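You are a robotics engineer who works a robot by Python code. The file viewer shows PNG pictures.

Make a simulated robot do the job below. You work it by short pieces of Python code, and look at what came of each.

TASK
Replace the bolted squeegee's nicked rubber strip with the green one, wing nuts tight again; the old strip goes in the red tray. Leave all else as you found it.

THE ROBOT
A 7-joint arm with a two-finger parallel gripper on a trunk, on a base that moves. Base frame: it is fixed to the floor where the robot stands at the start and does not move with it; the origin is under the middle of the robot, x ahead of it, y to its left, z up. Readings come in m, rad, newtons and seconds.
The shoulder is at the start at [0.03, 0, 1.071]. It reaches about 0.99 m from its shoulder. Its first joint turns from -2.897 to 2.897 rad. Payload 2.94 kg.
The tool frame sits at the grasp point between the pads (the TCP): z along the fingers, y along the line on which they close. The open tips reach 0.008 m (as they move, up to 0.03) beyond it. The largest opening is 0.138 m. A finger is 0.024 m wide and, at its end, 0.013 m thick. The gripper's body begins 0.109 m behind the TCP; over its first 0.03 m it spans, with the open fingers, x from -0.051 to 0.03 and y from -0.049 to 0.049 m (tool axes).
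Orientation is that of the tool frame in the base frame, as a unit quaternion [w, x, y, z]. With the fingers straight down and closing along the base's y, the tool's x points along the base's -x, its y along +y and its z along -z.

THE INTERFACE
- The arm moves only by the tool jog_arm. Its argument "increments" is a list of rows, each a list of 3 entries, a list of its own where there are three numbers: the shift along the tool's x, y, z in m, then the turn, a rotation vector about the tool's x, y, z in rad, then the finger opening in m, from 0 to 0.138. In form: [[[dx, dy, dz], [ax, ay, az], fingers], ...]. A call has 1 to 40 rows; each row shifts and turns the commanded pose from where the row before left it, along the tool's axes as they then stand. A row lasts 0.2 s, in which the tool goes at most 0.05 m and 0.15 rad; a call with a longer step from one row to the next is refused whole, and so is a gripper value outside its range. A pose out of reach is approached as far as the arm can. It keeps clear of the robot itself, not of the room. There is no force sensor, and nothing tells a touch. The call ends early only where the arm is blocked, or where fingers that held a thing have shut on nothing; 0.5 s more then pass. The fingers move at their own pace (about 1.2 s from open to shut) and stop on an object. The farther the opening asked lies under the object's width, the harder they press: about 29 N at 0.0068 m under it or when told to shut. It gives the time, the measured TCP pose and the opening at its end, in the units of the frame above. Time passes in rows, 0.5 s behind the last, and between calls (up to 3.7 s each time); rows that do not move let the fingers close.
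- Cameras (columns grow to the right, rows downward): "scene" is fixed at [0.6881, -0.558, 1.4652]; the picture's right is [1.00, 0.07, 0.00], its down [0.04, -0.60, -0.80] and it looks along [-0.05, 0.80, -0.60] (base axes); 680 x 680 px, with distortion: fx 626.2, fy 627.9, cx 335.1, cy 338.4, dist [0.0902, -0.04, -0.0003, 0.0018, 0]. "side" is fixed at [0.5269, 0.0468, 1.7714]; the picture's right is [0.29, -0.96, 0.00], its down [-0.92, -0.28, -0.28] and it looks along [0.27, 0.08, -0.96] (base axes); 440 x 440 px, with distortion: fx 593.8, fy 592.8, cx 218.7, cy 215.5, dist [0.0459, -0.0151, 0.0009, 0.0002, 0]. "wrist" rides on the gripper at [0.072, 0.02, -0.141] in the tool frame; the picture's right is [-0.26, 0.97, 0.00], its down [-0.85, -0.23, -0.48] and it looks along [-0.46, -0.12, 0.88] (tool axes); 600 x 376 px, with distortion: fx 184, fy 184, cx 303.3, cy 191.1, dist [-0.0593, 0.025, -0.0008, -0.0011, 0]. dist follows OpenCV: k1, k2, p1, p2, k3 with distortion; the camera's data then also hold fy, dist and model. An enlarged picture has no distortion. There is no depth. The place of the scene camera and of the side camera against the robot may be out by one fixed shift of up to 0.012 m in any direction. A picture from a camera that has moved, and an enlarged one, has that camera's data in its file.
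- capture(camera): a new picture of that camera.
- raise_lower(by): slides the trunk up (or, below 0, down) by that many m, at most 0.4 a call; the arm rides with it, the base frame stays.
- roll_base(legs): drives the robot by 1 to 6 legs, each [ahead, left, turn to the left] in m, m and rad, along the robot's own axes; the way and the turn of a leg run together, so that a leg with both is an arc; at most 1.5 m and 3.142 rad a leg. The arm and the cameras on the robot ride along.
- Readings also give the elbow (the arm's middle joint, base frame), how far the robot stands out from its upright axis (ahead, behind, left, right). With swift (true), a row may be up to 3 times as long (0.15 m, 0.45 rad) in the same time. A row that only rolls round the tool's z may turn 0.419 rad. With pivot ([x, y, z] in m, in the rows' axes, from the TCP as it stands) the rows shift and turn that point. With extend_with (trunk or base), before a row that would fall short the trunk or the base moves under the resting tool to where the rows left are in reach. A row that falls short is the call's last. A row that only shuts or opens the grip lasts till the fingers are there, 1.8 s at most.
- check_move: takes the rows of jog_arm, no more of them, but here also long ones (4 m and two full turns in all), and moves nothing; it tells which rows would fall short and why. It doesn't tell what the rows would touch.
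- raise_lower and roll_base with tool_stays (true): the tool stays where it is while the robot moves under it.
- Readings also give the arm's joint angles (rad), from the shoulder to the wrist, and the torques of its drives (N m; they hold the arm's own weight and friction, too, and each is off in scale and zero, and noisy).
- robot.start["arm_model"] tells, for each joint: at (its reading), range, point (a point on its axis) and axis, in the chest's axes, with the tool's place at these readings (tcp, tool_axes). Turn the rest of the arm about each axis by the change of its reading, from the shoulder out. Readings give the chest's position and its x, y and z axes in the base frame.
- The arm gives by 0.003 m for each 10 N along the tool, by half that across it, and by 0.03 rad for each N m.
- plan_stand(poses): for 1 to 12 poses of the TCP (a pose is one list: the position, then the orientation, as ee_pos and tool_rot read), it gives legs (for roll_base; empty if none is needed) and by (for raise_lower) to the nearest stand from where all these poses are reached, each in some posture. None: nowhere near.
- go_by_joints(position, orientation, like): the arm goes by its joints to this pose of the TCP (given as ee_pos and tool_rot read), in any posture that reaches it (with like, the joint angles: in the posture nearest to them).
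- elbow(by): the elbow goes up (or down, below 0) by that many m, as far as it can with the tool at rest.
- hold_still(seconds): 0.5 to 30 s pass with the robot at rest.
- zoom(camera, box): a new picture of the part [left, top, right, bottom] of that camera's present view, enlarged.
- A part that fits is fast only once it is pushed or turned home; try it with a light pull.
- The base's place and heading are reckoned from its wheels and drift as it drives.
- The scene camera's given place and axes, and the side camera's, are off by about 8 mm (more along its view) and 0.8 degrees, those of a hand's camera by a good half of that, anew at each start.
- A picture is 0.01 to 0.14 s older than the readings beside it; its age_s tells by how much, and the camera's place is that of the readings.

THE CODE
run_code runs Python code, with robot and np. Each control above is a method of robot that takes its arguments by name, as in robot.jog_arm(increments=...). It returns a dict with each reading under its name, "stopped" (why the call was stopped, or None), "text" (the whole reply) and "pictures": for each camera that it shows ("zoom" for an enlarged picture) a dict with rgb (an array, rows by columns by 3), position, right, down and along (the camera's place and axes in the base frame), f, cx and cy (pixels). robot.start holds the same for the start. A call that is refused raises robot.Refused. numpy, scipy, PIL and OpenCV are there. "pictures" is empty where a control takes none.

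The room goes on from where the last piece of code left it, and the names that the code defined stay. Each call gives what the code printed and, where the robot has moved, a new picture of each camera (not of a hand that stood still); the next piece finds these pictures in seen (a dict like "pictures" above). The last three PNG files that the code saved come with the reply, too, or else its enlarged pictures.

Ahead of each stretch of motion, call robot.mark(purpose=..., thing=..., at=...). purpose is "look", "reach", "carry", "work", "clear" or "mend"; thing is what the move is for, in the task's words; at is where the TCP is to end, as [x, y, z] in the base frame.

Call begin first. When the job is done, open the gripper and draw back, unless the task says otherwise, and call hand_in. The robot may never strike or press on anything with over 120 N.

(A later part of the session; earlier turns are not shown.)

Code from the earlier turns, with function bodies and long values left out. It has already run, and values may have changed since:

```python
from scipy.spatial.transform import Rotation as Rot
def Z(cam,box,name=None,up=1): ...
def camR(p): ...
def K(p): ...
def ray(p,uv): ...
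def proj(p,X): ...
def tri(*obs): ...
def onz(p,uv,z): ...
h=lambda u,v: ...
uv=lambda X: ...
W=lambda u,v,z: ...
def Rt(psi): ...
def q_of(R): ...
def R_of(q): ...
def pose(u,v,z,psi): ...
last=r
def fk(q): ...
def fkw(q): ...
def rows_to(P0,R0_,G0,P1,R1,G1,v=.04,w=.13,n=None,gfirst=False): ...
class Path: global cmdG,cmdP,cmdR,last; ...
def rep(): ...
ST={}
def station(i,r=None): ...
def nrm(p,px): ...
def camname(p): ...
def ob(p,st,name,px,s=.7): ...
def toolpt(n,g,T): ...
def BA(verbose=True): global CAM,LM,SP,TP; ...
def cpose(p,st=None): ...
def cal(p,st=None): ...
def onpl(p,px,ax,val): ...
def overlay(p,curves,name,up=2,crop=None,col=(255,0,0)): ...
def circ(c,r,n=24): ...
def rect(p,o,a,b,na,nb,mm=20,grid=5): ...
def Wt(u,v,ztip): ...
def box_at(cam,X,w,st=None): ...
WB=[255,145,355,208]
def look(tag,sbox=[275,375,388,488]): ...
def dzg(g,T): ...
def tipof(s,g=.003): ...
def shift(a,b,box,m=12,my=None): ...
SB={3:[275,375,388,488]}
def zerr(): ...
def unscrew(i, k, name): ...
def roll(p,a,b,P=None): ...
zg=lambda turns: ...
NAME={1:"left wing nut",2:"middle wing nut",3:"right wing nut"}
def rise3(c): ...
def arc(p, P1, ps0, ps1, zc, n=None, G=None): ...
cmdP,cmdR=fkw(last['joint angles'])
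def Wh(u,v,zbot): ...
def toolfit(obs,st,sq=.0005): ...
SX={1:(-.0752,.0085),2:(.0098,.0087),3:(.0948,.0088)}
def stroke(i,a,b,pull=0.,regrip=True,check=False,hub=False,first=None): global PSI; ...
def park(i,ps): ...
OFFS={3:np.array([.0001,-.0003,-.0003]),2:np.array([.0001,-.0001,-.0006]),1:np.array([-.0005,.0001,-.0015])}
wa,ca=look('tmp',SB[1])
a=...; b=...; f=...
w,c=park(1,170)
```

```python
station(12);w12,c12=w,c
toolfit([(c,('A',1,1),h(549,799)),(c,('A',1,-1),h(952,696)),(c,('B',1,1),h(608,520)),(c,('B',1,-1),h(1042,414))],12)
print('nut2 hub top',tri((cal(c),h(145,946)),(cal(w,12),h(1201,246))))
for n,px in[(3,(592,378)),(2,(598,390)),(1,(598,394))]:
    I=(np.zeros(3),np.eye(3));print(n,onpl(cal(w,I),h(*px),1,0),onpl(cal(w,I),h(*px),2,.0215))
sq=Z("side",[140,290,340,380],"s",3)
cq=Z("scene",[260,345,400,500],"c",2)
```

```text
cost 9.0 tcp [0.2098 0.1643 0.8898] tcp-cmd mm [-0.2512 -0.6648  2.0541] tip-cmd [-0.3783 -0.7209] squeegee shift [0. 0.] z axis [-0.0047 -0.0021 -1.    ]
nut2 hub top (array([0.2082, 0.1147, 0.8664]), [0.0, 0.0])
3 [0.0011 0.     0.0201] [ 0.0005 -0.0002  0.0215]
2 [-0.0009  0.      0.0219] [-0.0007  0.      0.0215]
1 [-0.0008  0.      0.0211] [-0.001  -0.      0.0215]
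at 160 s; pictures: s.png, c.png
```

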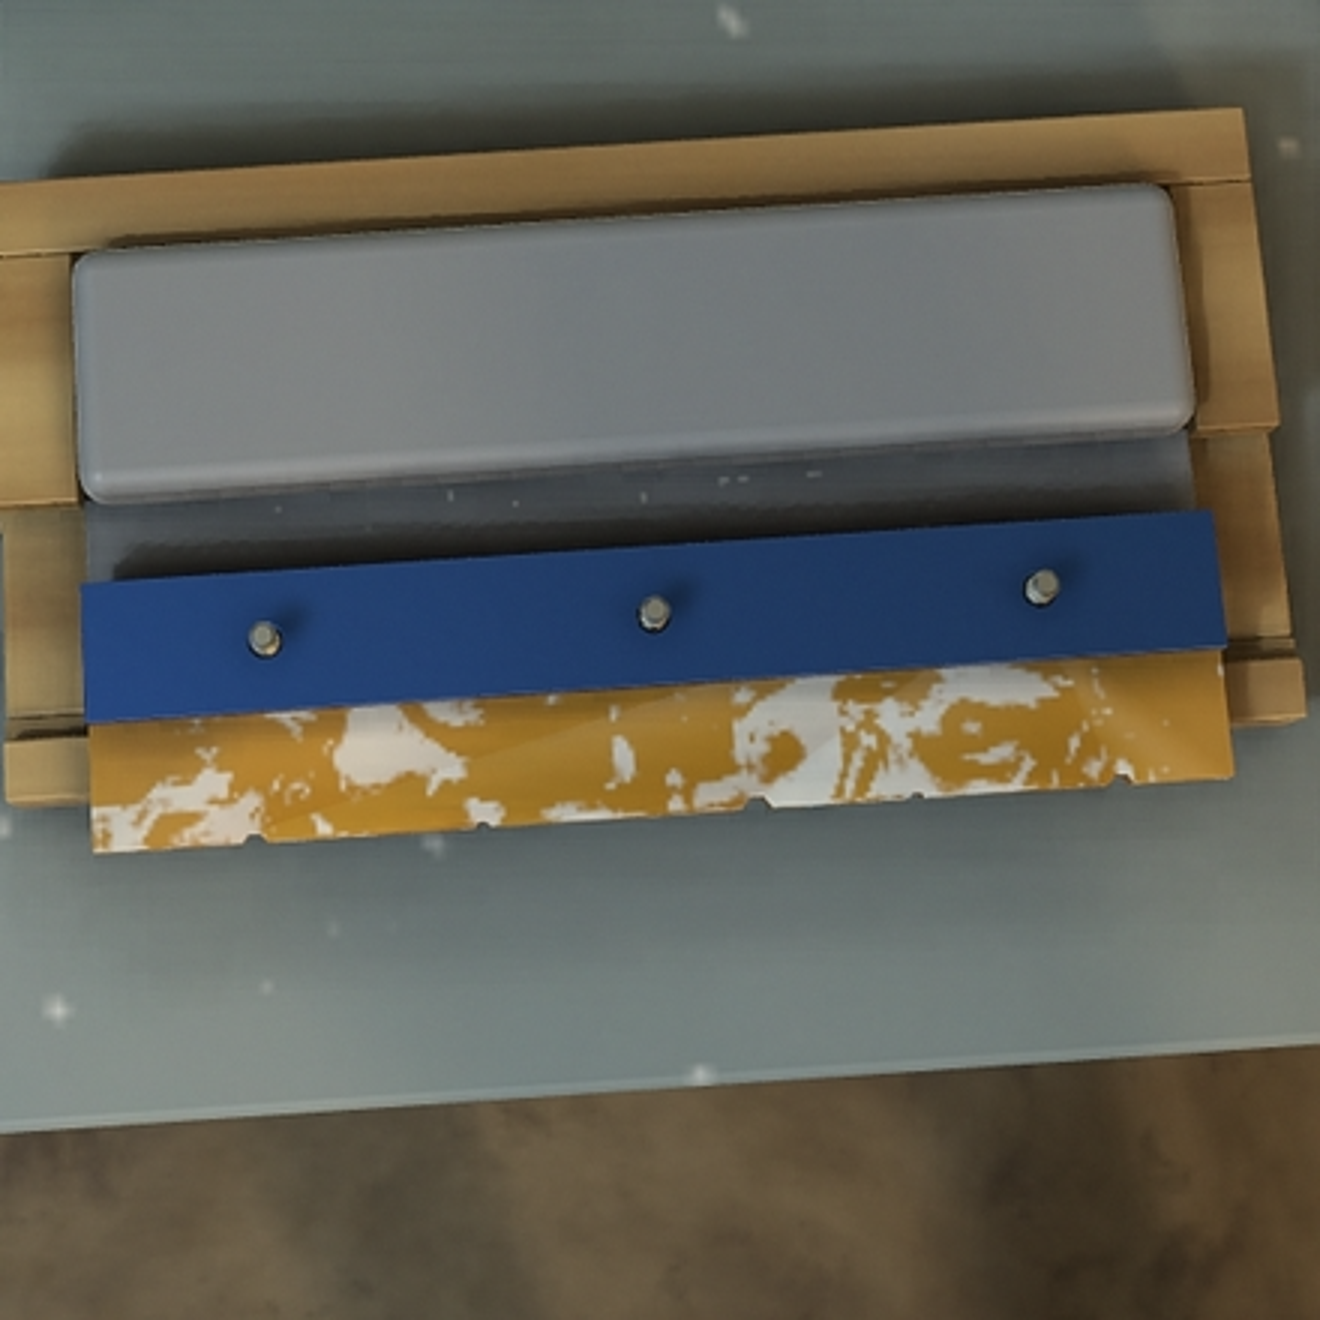

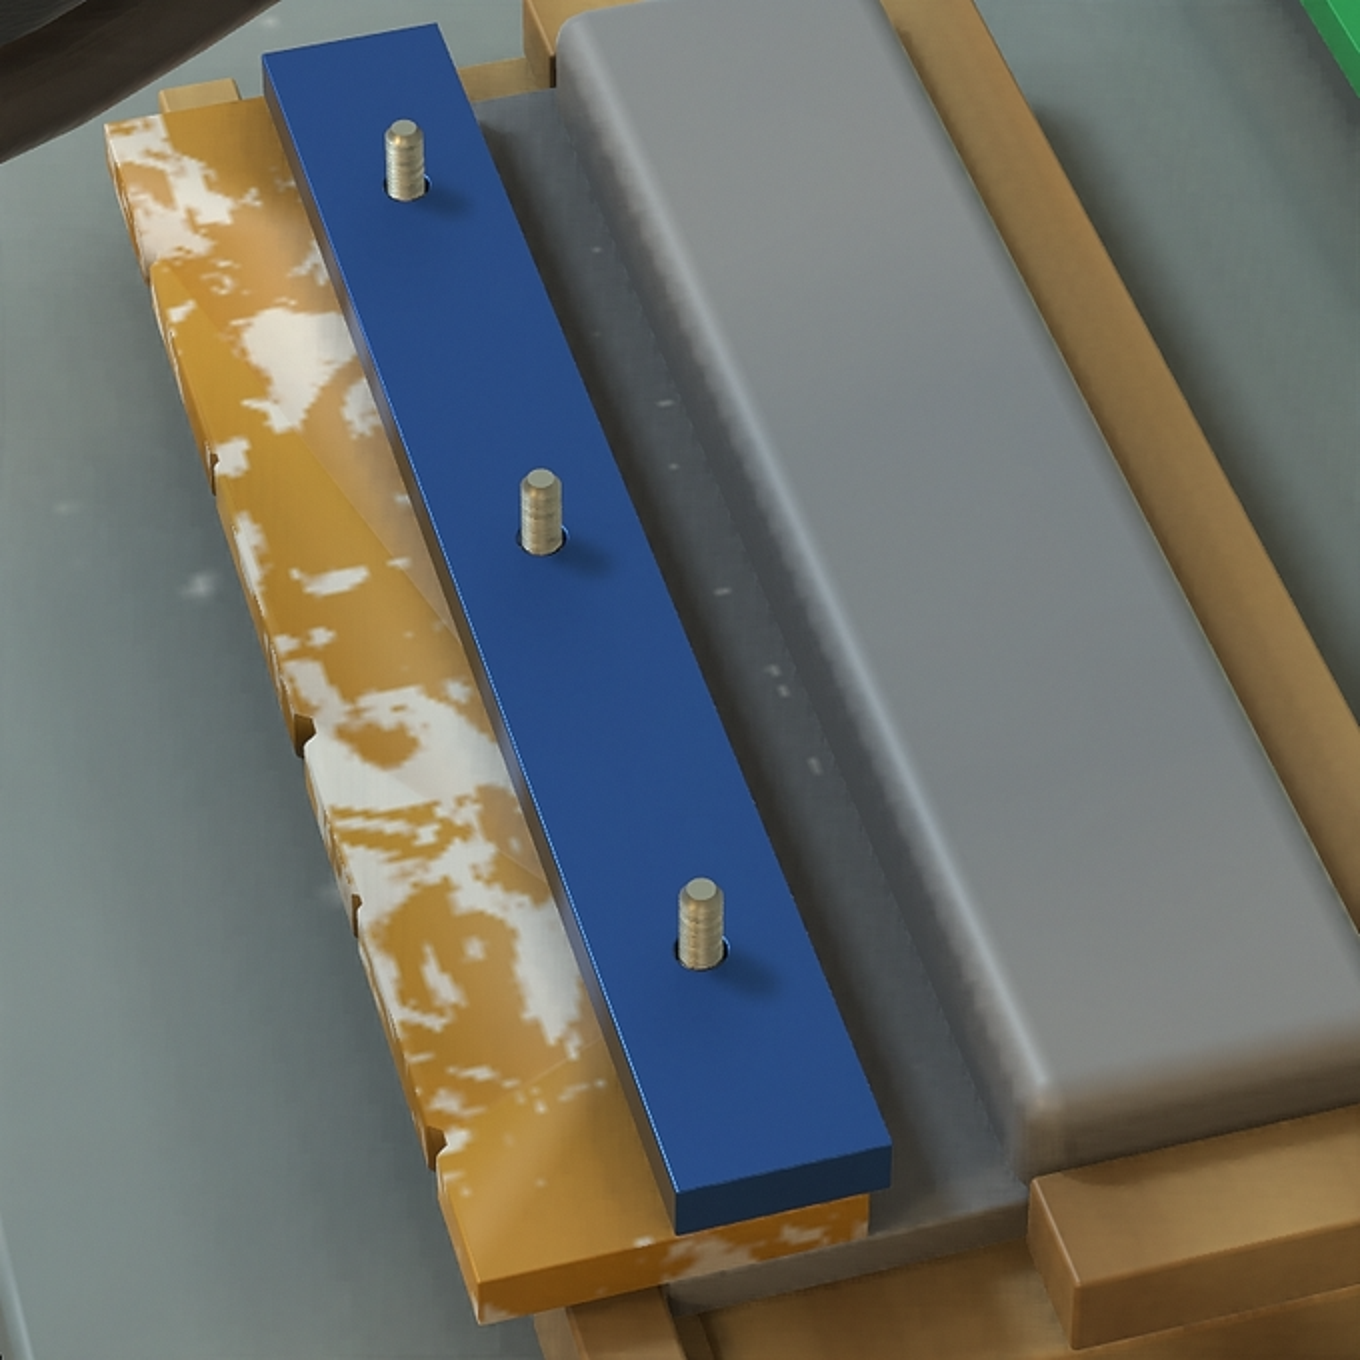

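```python
h3=lambda u,v:((u+.5)/3-.5,(v+.5)/3-.5)
for a,b in[((264.5,635),(404,127)),((655,609),(541,478)),((1045,583),(701,888)),((1226,645),(678,1191)),((1213,510),(891,1145)),((86,722),(262,54)),((81,583),(437,24))]:
    print(tri((cal(sq),h3(*a)),(cal(cq),h(*b))))
print('handle foot',onz(cal(cq),h(1008,1178),.8862),onz(cal(cq),h(800,700),.8862))
Path().by(dz=-.0016,n=1).go("carry",NAME[1])
Path().to(G=.024).by(dz=.008,n=1).by(dz=.03,n=1).go("clear",NAME[1])
p=Path();arc(p,W(.0097,.0089,.958),90,90,.985,G=.036)
p.to(W(.0097,.0089,.939),n=2).to(W(.0097,.0089,.9265),n=3).go("reach","blue clamp bar")
w13,c13=look(13,SB[2])
```

```text
(array([-0.0744,  0.0082,  0.917 ]), [0.0001, 0.0001])
(array([0.0097, 0.0086, 0.9163]), [0.0001, 0.0001])
(array([0.0941, 0.0089, 0.9161]), [0.0, 0.0])
(array([ 0.134 , -0.0057,  0.9042]), [0.0, 0.0])
(array([0.1344, 0.0234, 0.9044]), [0.0001, 0.0001])
(array([-0.1143, -0.0066,  0.9045]), [0.0001, 0.0001])
(array([-0.1144,  0.0231,  0.9043]), [0.0001, 0.0001])
handle foot [0.1295 0.042  0.8862] [0.0352 0.0411 0.8862]
t 160.8   cmd [0.2101 0.165  0.8861] fk-cmd mm [ 0.5 -1.   3.7] read-cmd [-1.  -1.1  2.7] rot err deg [-0.13  0.24  0.46] gap 0.0141
   q [0.55, 0.773, 0.761, 1.559, -0.583, 1.051, -1.213] tq [-0.06, -18.36, 5.19, -6.73, -0.1, -0.15, 0.0] chest [0.2958, -0.273, 1.0706] [-0.291, 0.163]
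t 162.1   cmd [0.2101 0.165  0.9241] fk-cmd mm [ 0.  -1.1  2.7] read-cmd [-0.9 -2.7  3. ] rot err deg [-0.13  0.34 -0.04] gap 0.0245
   q [0.562, 0.723, 0.785, 1.527, -0.539, 1.121, -1.234] tq [-0.88, -18.09, 5.21, -7.65, 0.04, -0.07, -0.06] chest [0.2961, -0.273, 1.0706] [-0.291, 0.163]
t 165.5   cmd [0.0097 0.0089 0.9265] fk-cmd mm [ 0.6 -0.8  3.4] read-cmd [-1.  -2.5  2.8] rot err deg [-0.05  0.26 -0.02] gap 0.0362
   q [0.323, 0.44, 0.908, 1.981, -0.429, 0.923, -0.766] tq [-0.65, -11.97, 3.55, -6.84, -0.08, -0.27, 0.03] chest [0.2959, -0.2729, 1.0706] [-0.291, 0.163]
at 165 s; pictures: scene, wrist, side, w.png, c.png
```

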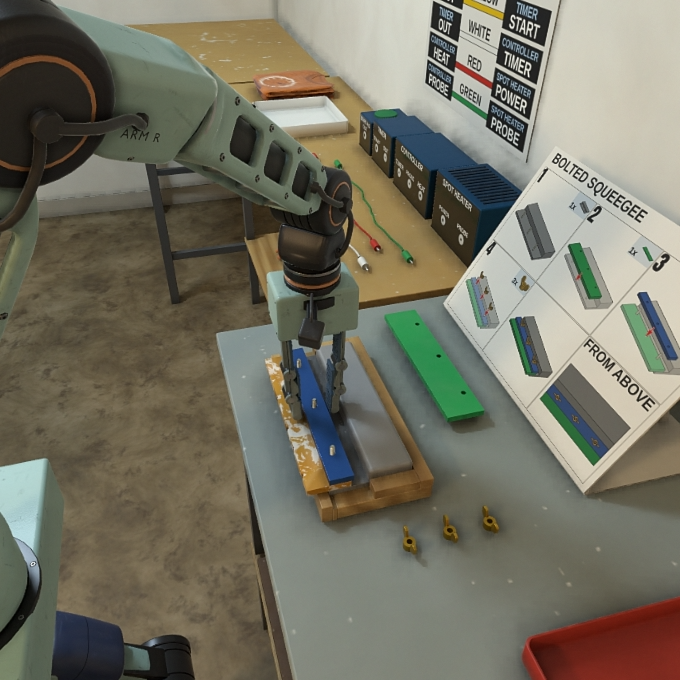

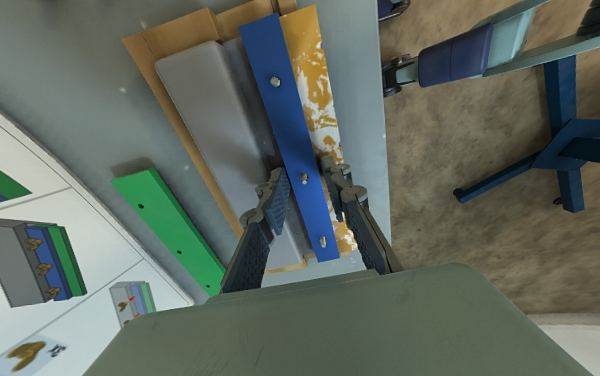

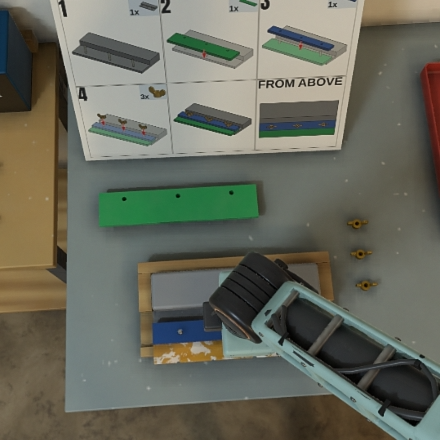

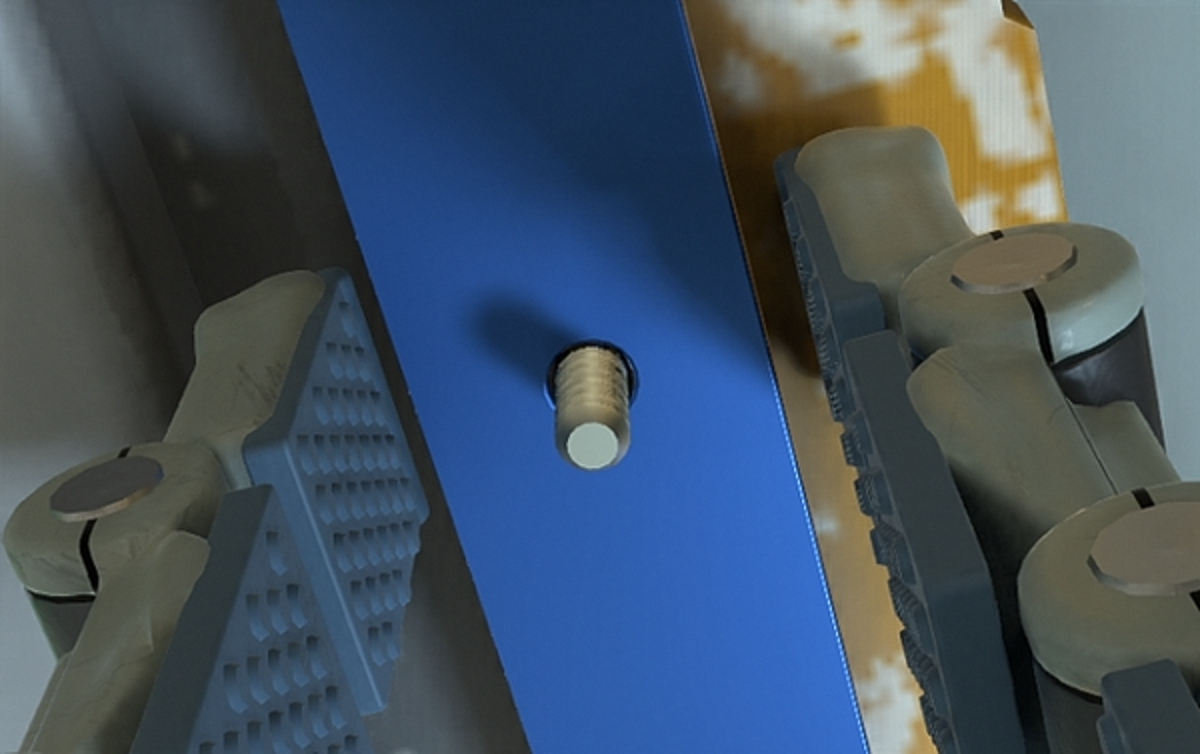

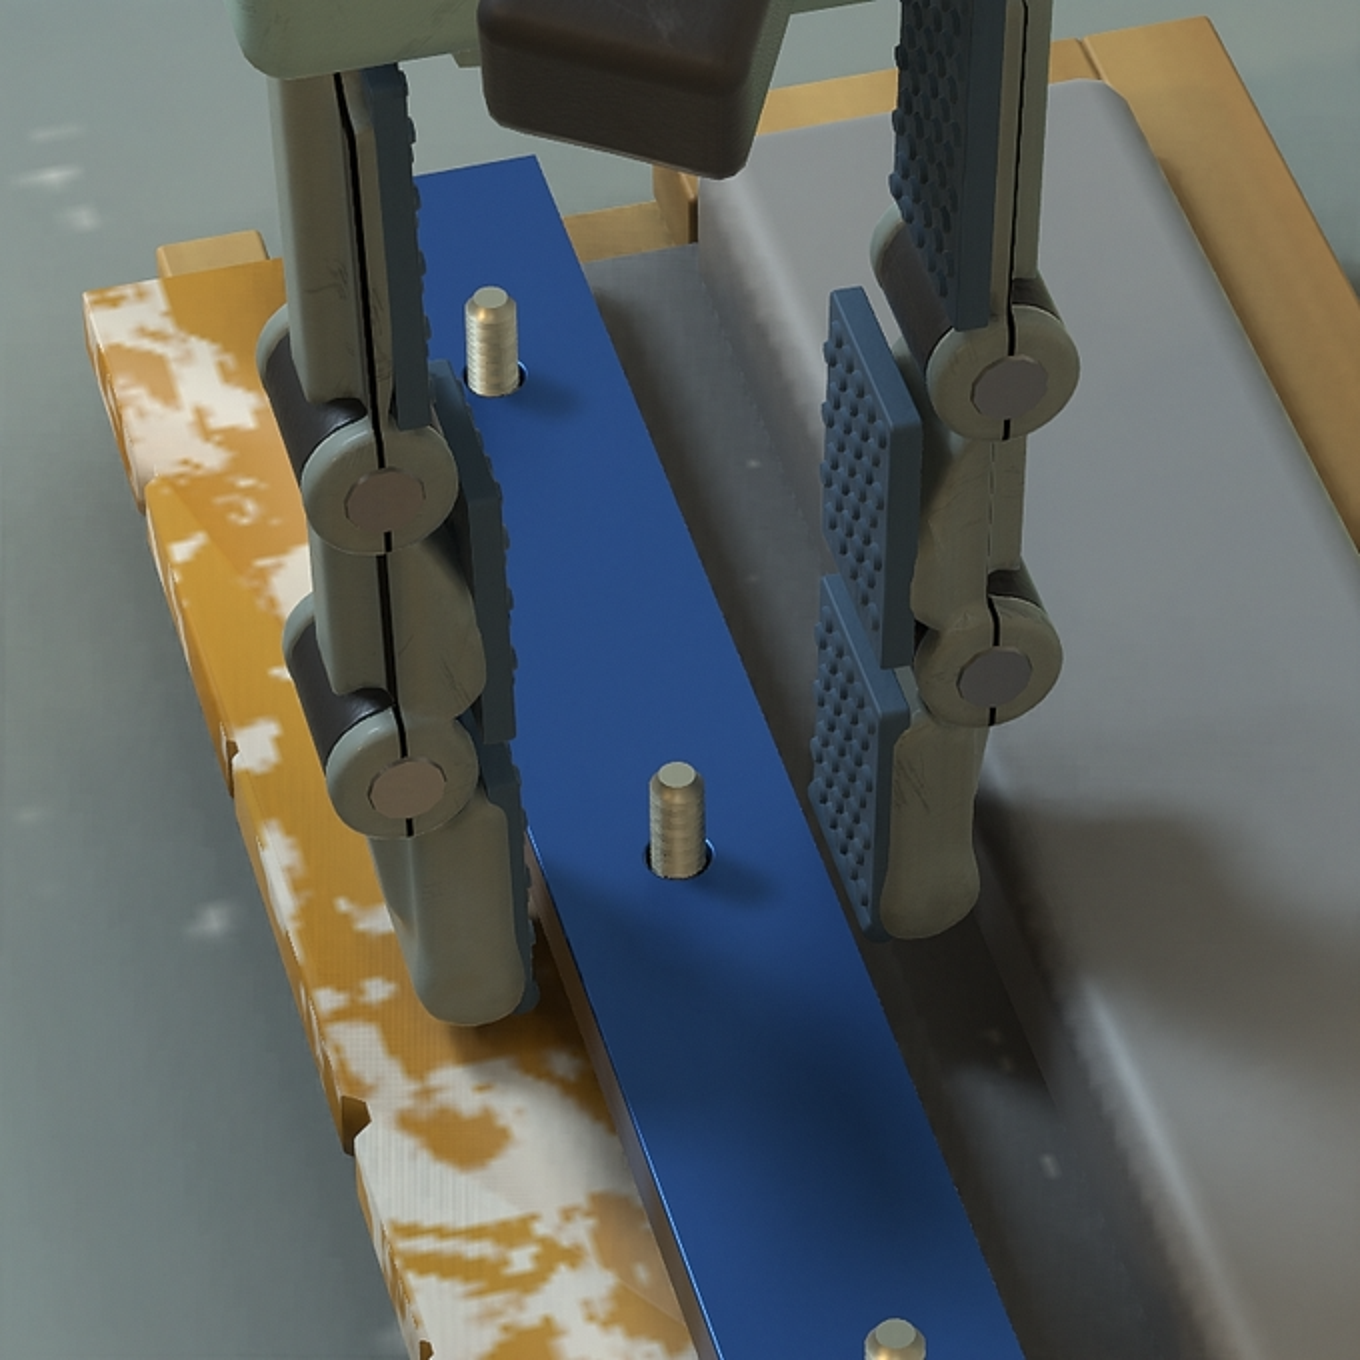

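```python
toolfit([(w13,'stud2',h(592.5,446)),(c13,'stud2',h(677,775)),(c13,('A',1,1),h(407,789)),(c13,('A',1,-1),h(994,678)),(c13,('B',1,1),h(385,501)),(c13,('B',1,-1),h(1009,388))],13)
def rebase(st):
    global cmdP
    cmdP=W(*SP[st][0])
rebase(13)
print(uv(cmdP), SP[13][1])
```

```text
cost 3.7 tcp [0.0115 0.0078 0.93  ] tcp-cmd mm [ 1.7653 -1.1466  3.5047] tip-cmd [ 1.6368 -1.1651] squeegee shift [-0.2713 -0.269 ] z axis [-0.0047 -0.0007 -1.    ]
[0.0115 0.0078 0.93  ] [[ 1.     -0.0014 -0.0047]
 [-0.0014 -1.     -0.0007]
 [-0.0047  0.0007 -1.    ]]
at 165 s; pictures: none, as the robot has not moved
```

```python
def _to(s,P=None,R=None,G=None,v=.04,w=.13,n=None):
    P=s.P.copy() if P is None else np.array(P,float);R=s.R.copy() if R is None else R;G=s.G if G is None else G
    P0,Ra=s.P.copy(),s.R.copy();rv=Rot.from_matrix(Ra.T@R).as_rotvec()
    if n is None: n=int(max(1,np.ceil(np.linalg.norm(P-P0)/v-1e-9),np.ceil(np.linalg.norm(rv)/w-1e-9)))
    for i in range(1,n+1):
        dp=np.round(s.R.T@(P0+(P-P0)*i/n-s.P),4)+0.
        a=np.round(Rot.from_matrix(s.R.T@Ra@Rot.from_rotvec(rv*i/n).as_matrix()).as_rotvec(),4)+0.
        s.rows.append([[float(x) for x in dp],[float(x) for x in a],float(G)])
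        s.P=s.P+s.R@dp;s.R=s.R@Rot.from_rotvec(a).as_matrix()
    s.G=G;return s
Path.to=_to
Path().to(W(.0097,.0085,.9267),n=2).to(G=.022).go("reach","blue clamp bar")
w14,c14=look(14,SB[2])
if .027<last['finger_gap']<.031:
    Path().by(dz=.008,n=5).go("carry","blue clamp bar")
    w15,c15=look(15,[260,345,400,500])
```

```text
t 166.6   cmd [0.0097 0.0085 0.9267] fk-cmd mm [-1.4 -0.   0.5] read-cmd [-2.9 -1.3 -0. ] rot err deg [-0.19  0.05  0.07] gap 0.0302
   q [0.309, 0.45, 0.901, 1.976, -0.438, 0.925, -0.756] tq [-0.59, -11.27, 3.77, -7.23, 0.02, -0.5, -0.03] chest [0.2957, -0.2731, 1.0706] [-0.291, 0.163]
t 168.1   cmd [0.0097 0.0085 0.9347] fk-cmd mm [-1.1  0.6 -1. ] read-cmd [-4.  -0.3 -2. ] rot err deg [-0.21  0.    0.02] gap 0.0302
   q [0.316, 0.44, 0.908, 1.967, -0.426, 0.941, -0.766] tq [-0.19, -13.34, 4.24, -7.98, 0.05, -0.06, -0.03] chest [0.2959, -0.2729, 1.0706] [-0.291, 0.163]
at 168 s; pictures: scene, wrist, side, w.png, c.png
```

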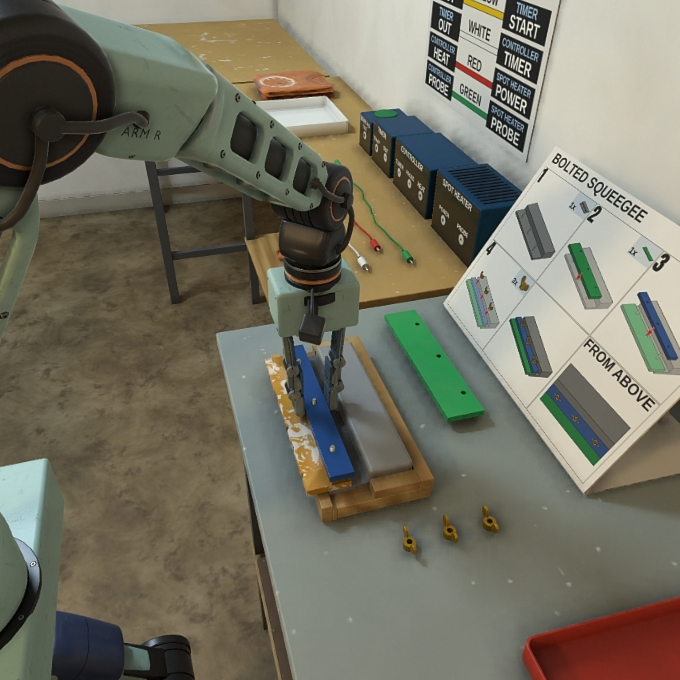

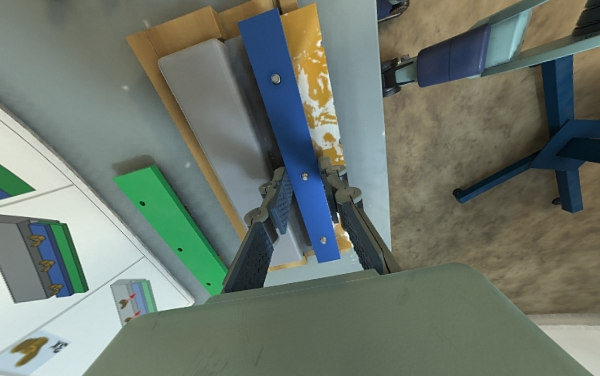

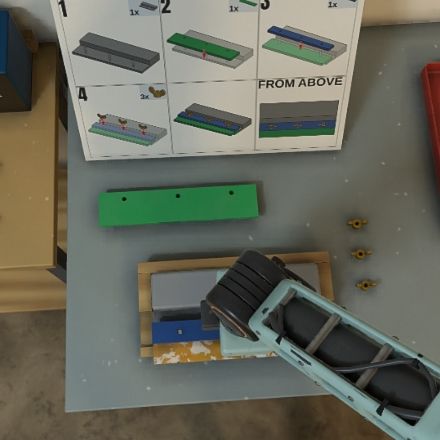

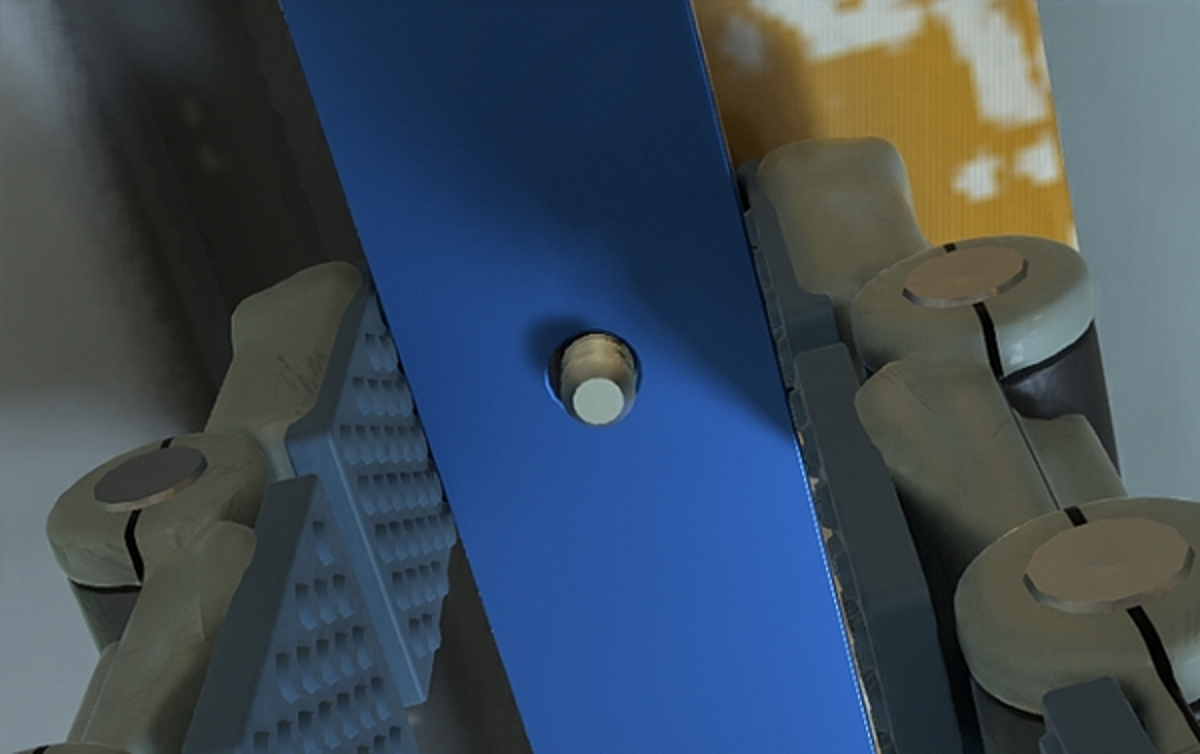

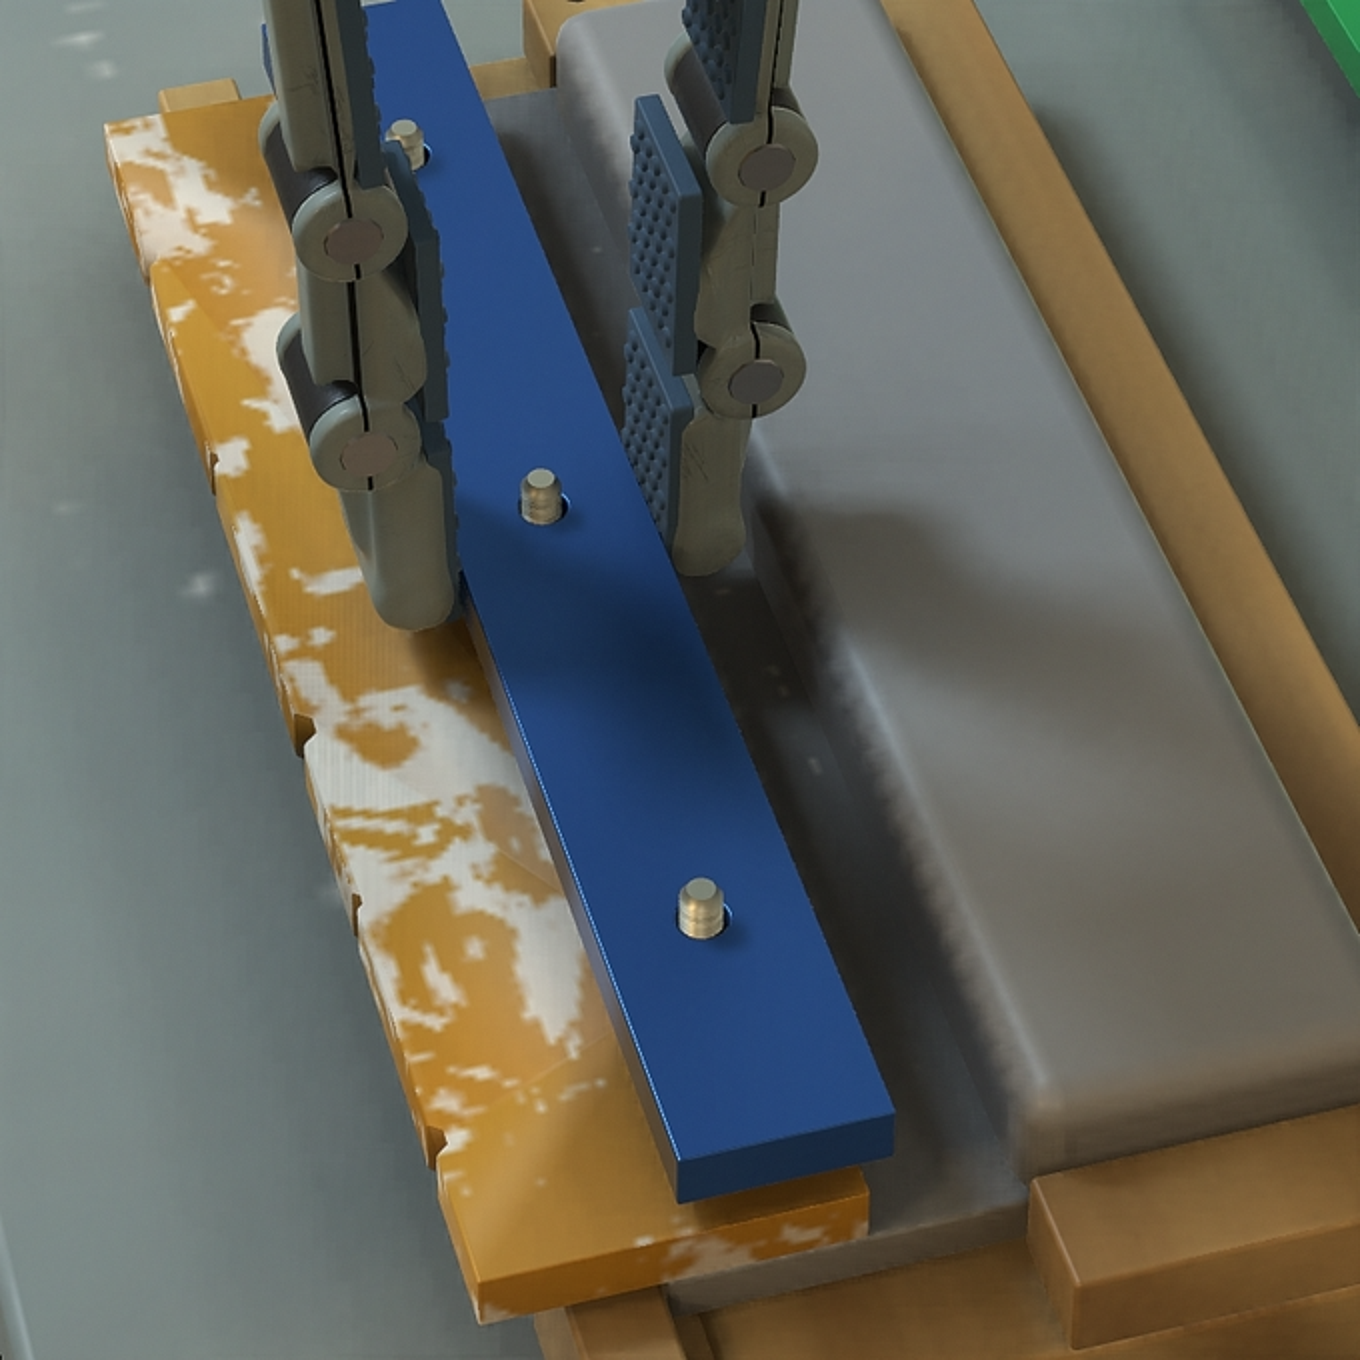

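```python
WB3=[226,48,326,111];WB1=[273,208,373,271]
barref=[Z("wrist",b) for b in(WB3,WB,WB1)]
BP=(.315,.0)
Path().by(dz=.02,n=10).go("carry","blue clamp bar")
w=Z("wrist",WB);a=shift(w15['rgb'],w['rgb'],(120,15,400,70),6,3);print(a)
if not last['stopped'] and abs(last['finger_gap']-.0302)<.001 and zerr()>-2.5:
    p=Path().by(dz=.012,n=2);arc(p,W(*BP,.962),90,90,.975,n=12)
    p.to(W(*BP,.90),n=4).to(W(*BP,.8895),n=4).go("carry","blue clamp bar")
w16,c16=look(16,box_at('scene',[*BP,.88],230))
```

```text
t 170.4   cmd [0.0097 0.0085 0.9547] fk-cmd mm [-1.3  0.4 -0.6] read-cmd [-4.2 -0.6 -1.5] rot err deg [-0.22  0.07 -0.01] gap 0.0302
   q [0.356, 0.414, 0.955, 1.944, -0.4, 0.99, -0.785] tq [-0.38, -12.23, 4.06, -8.17, 0.0, -0.07, 0.0] chest [0.2959, -0.2729, 1.0708] [-0.291, 0.163]
(array([1., 3.]), 0.81)
t 175.1   cmd [ 0.315  -0.      0.8895] fk-cmd mm [-0.4  1.9  0. ] read-cmd [-2.1  0.3  0.7] rot err deg [-0.09  0.08 -0.16] gap 0.0302
   q [0.976, 0.421, 0.768, 2.098, -0.415, 0.778, -1.517] tq [-1.46, -11.57, 3.77, -4.92, 0.31, -0.04, 0.05] chest [0.2958, -0.2731, 1.0712] [-0.291, 0.163]
at 175 s; pictures: scene, wrist, side, w.png, c.png
```

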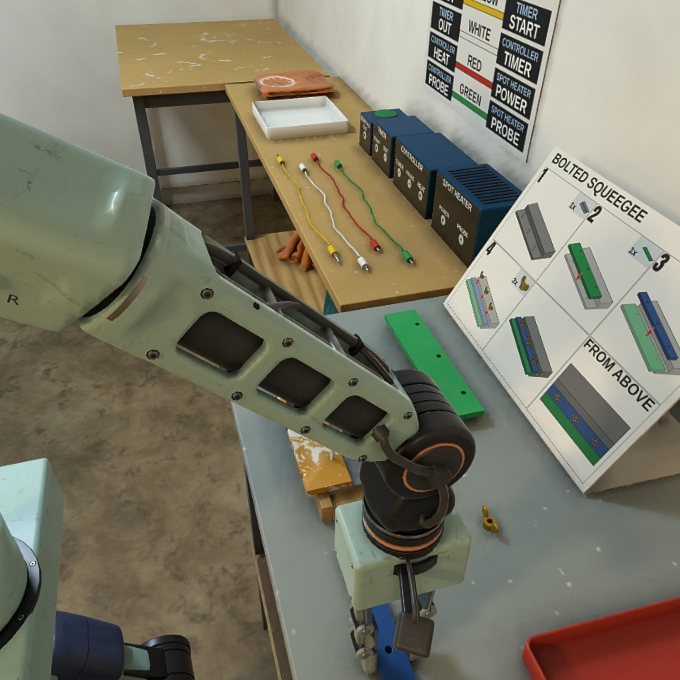

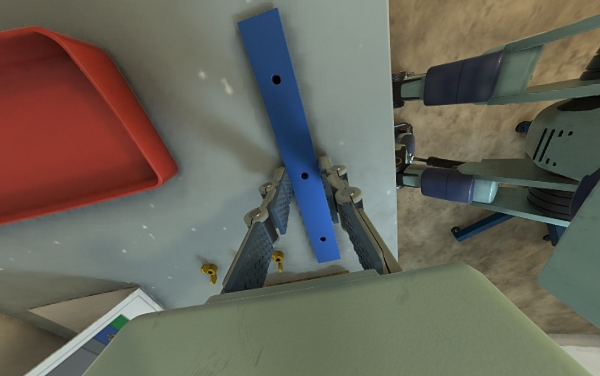

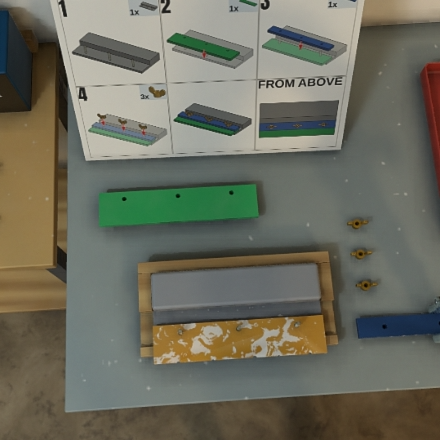

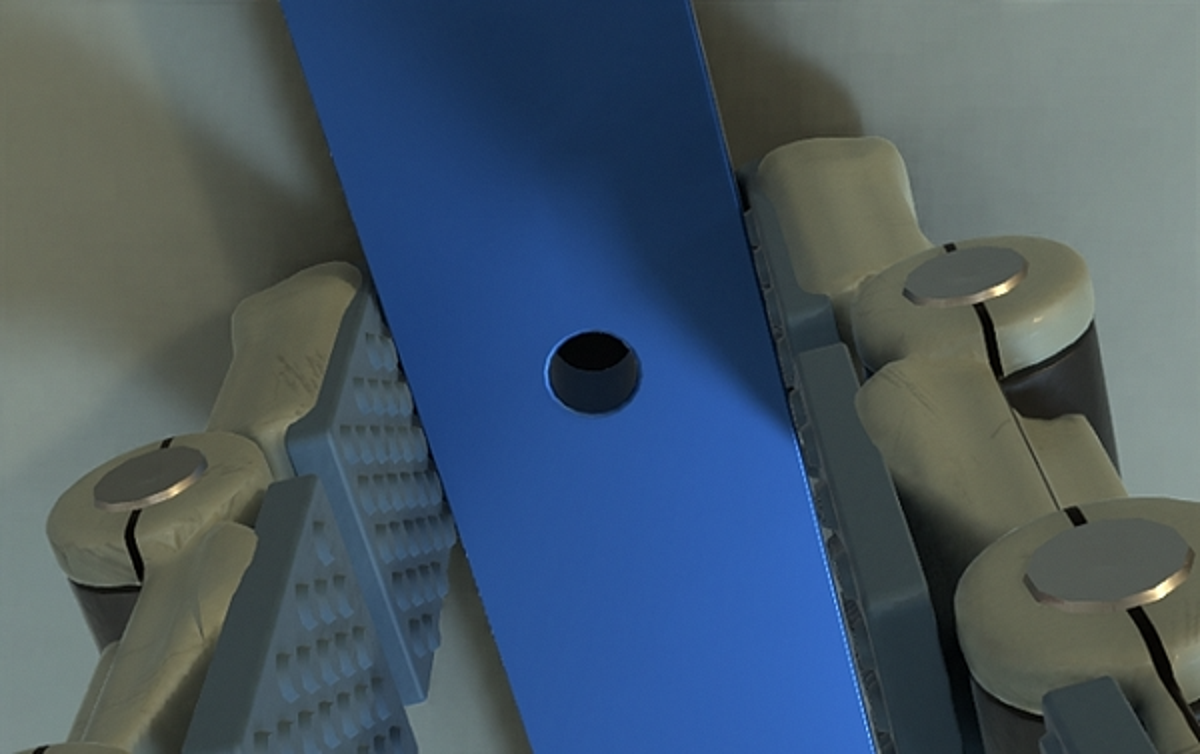

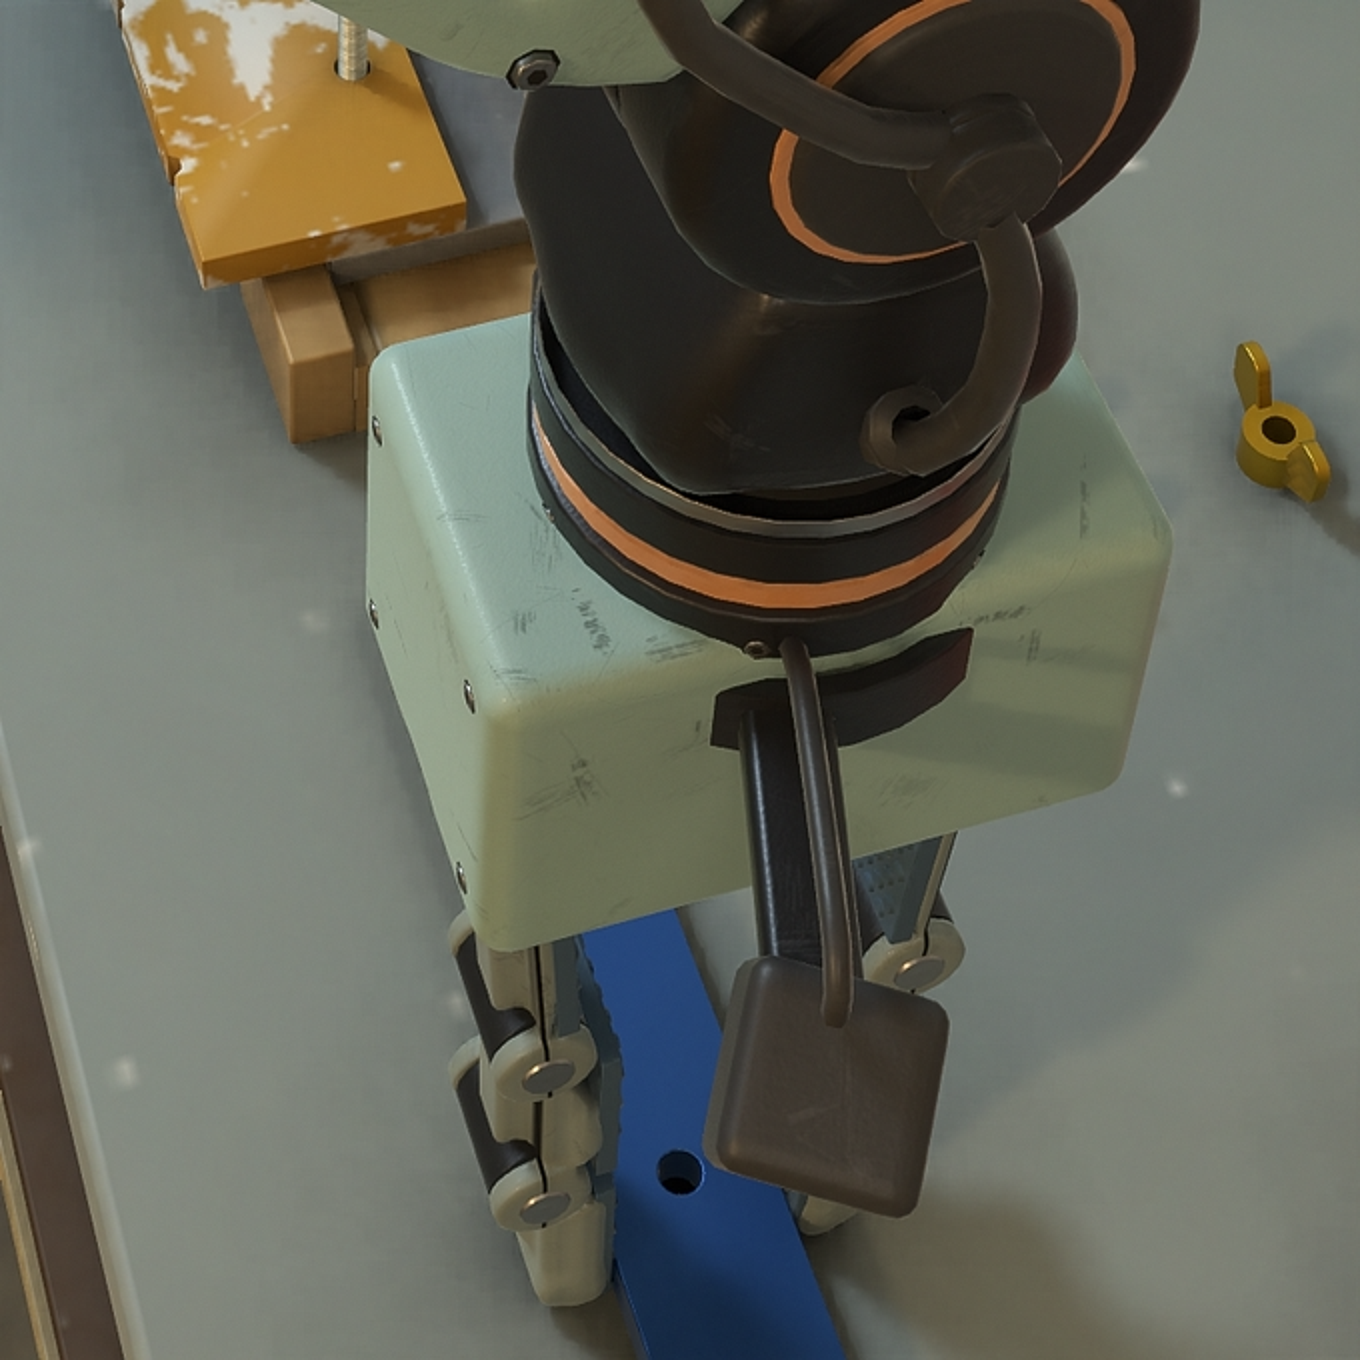

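```python
BARCMD=cmdP.copy();barref2=[Z("wrist",b) for b in(WB3,WB,WB1)]
wt=Z("wrist",[0,10,340,225],"a",2);SP[16]=(ST[16]['P'],ST[16]['R'])
Path().to(G=.04).by(dz=.008,n=1).by(dz=.03,n=1).go("clear","blue clamp bar")
p=Path();arc(p,W(.0097,-.0064,.957),90,90,.975,G=.061)
p.to(W(.0097,-.0064,.932),n=2).to(W(.0097,-.0064,.918),n=3).go("reach","old rubber strip")
w17,c17=look(17,SB[2])
```

```text
t 176.8   cmd [ 0.315  -0.      0.9275] fk-cmd mm [-1.3  1.7 -0.9] read-cmd [-4.9 -0.8 -1.6] rot err deg [ 0.01 -0.02 -0.12] gap 0.0395
   q [1.052, 0.353, 0.852, 2.068, -0.349, 0.866, -1.569] tq [-0.96, -11.11, 2.91, -7.2, -0.09, -0.08, -0.02] chest [0.296, -0.2731, 1.0705] [-0.291, 0.163]
t 180.5   cmd [ 0.0097 -0.0064  0.918 ] fk-cmd mm [-0.7  0.8 -0.4] read-cmd [-3.3 -0.2 -0.4] rot err deg [-0.16 -0.05 -0.27] gap 0.0606
   q [0.319, 0.44, 0.916, 2.03, -0.45, 0.887, -0.721] tq [0.05, -12.1, 3.84, -6.67, 0.0, -0.37, -0.03] chest [0.2959, -0.273, 1.0707] [-0.291, 0.163]
at 181 s; pictures: scene, wrist, side, a.png, w.png, c.png
```

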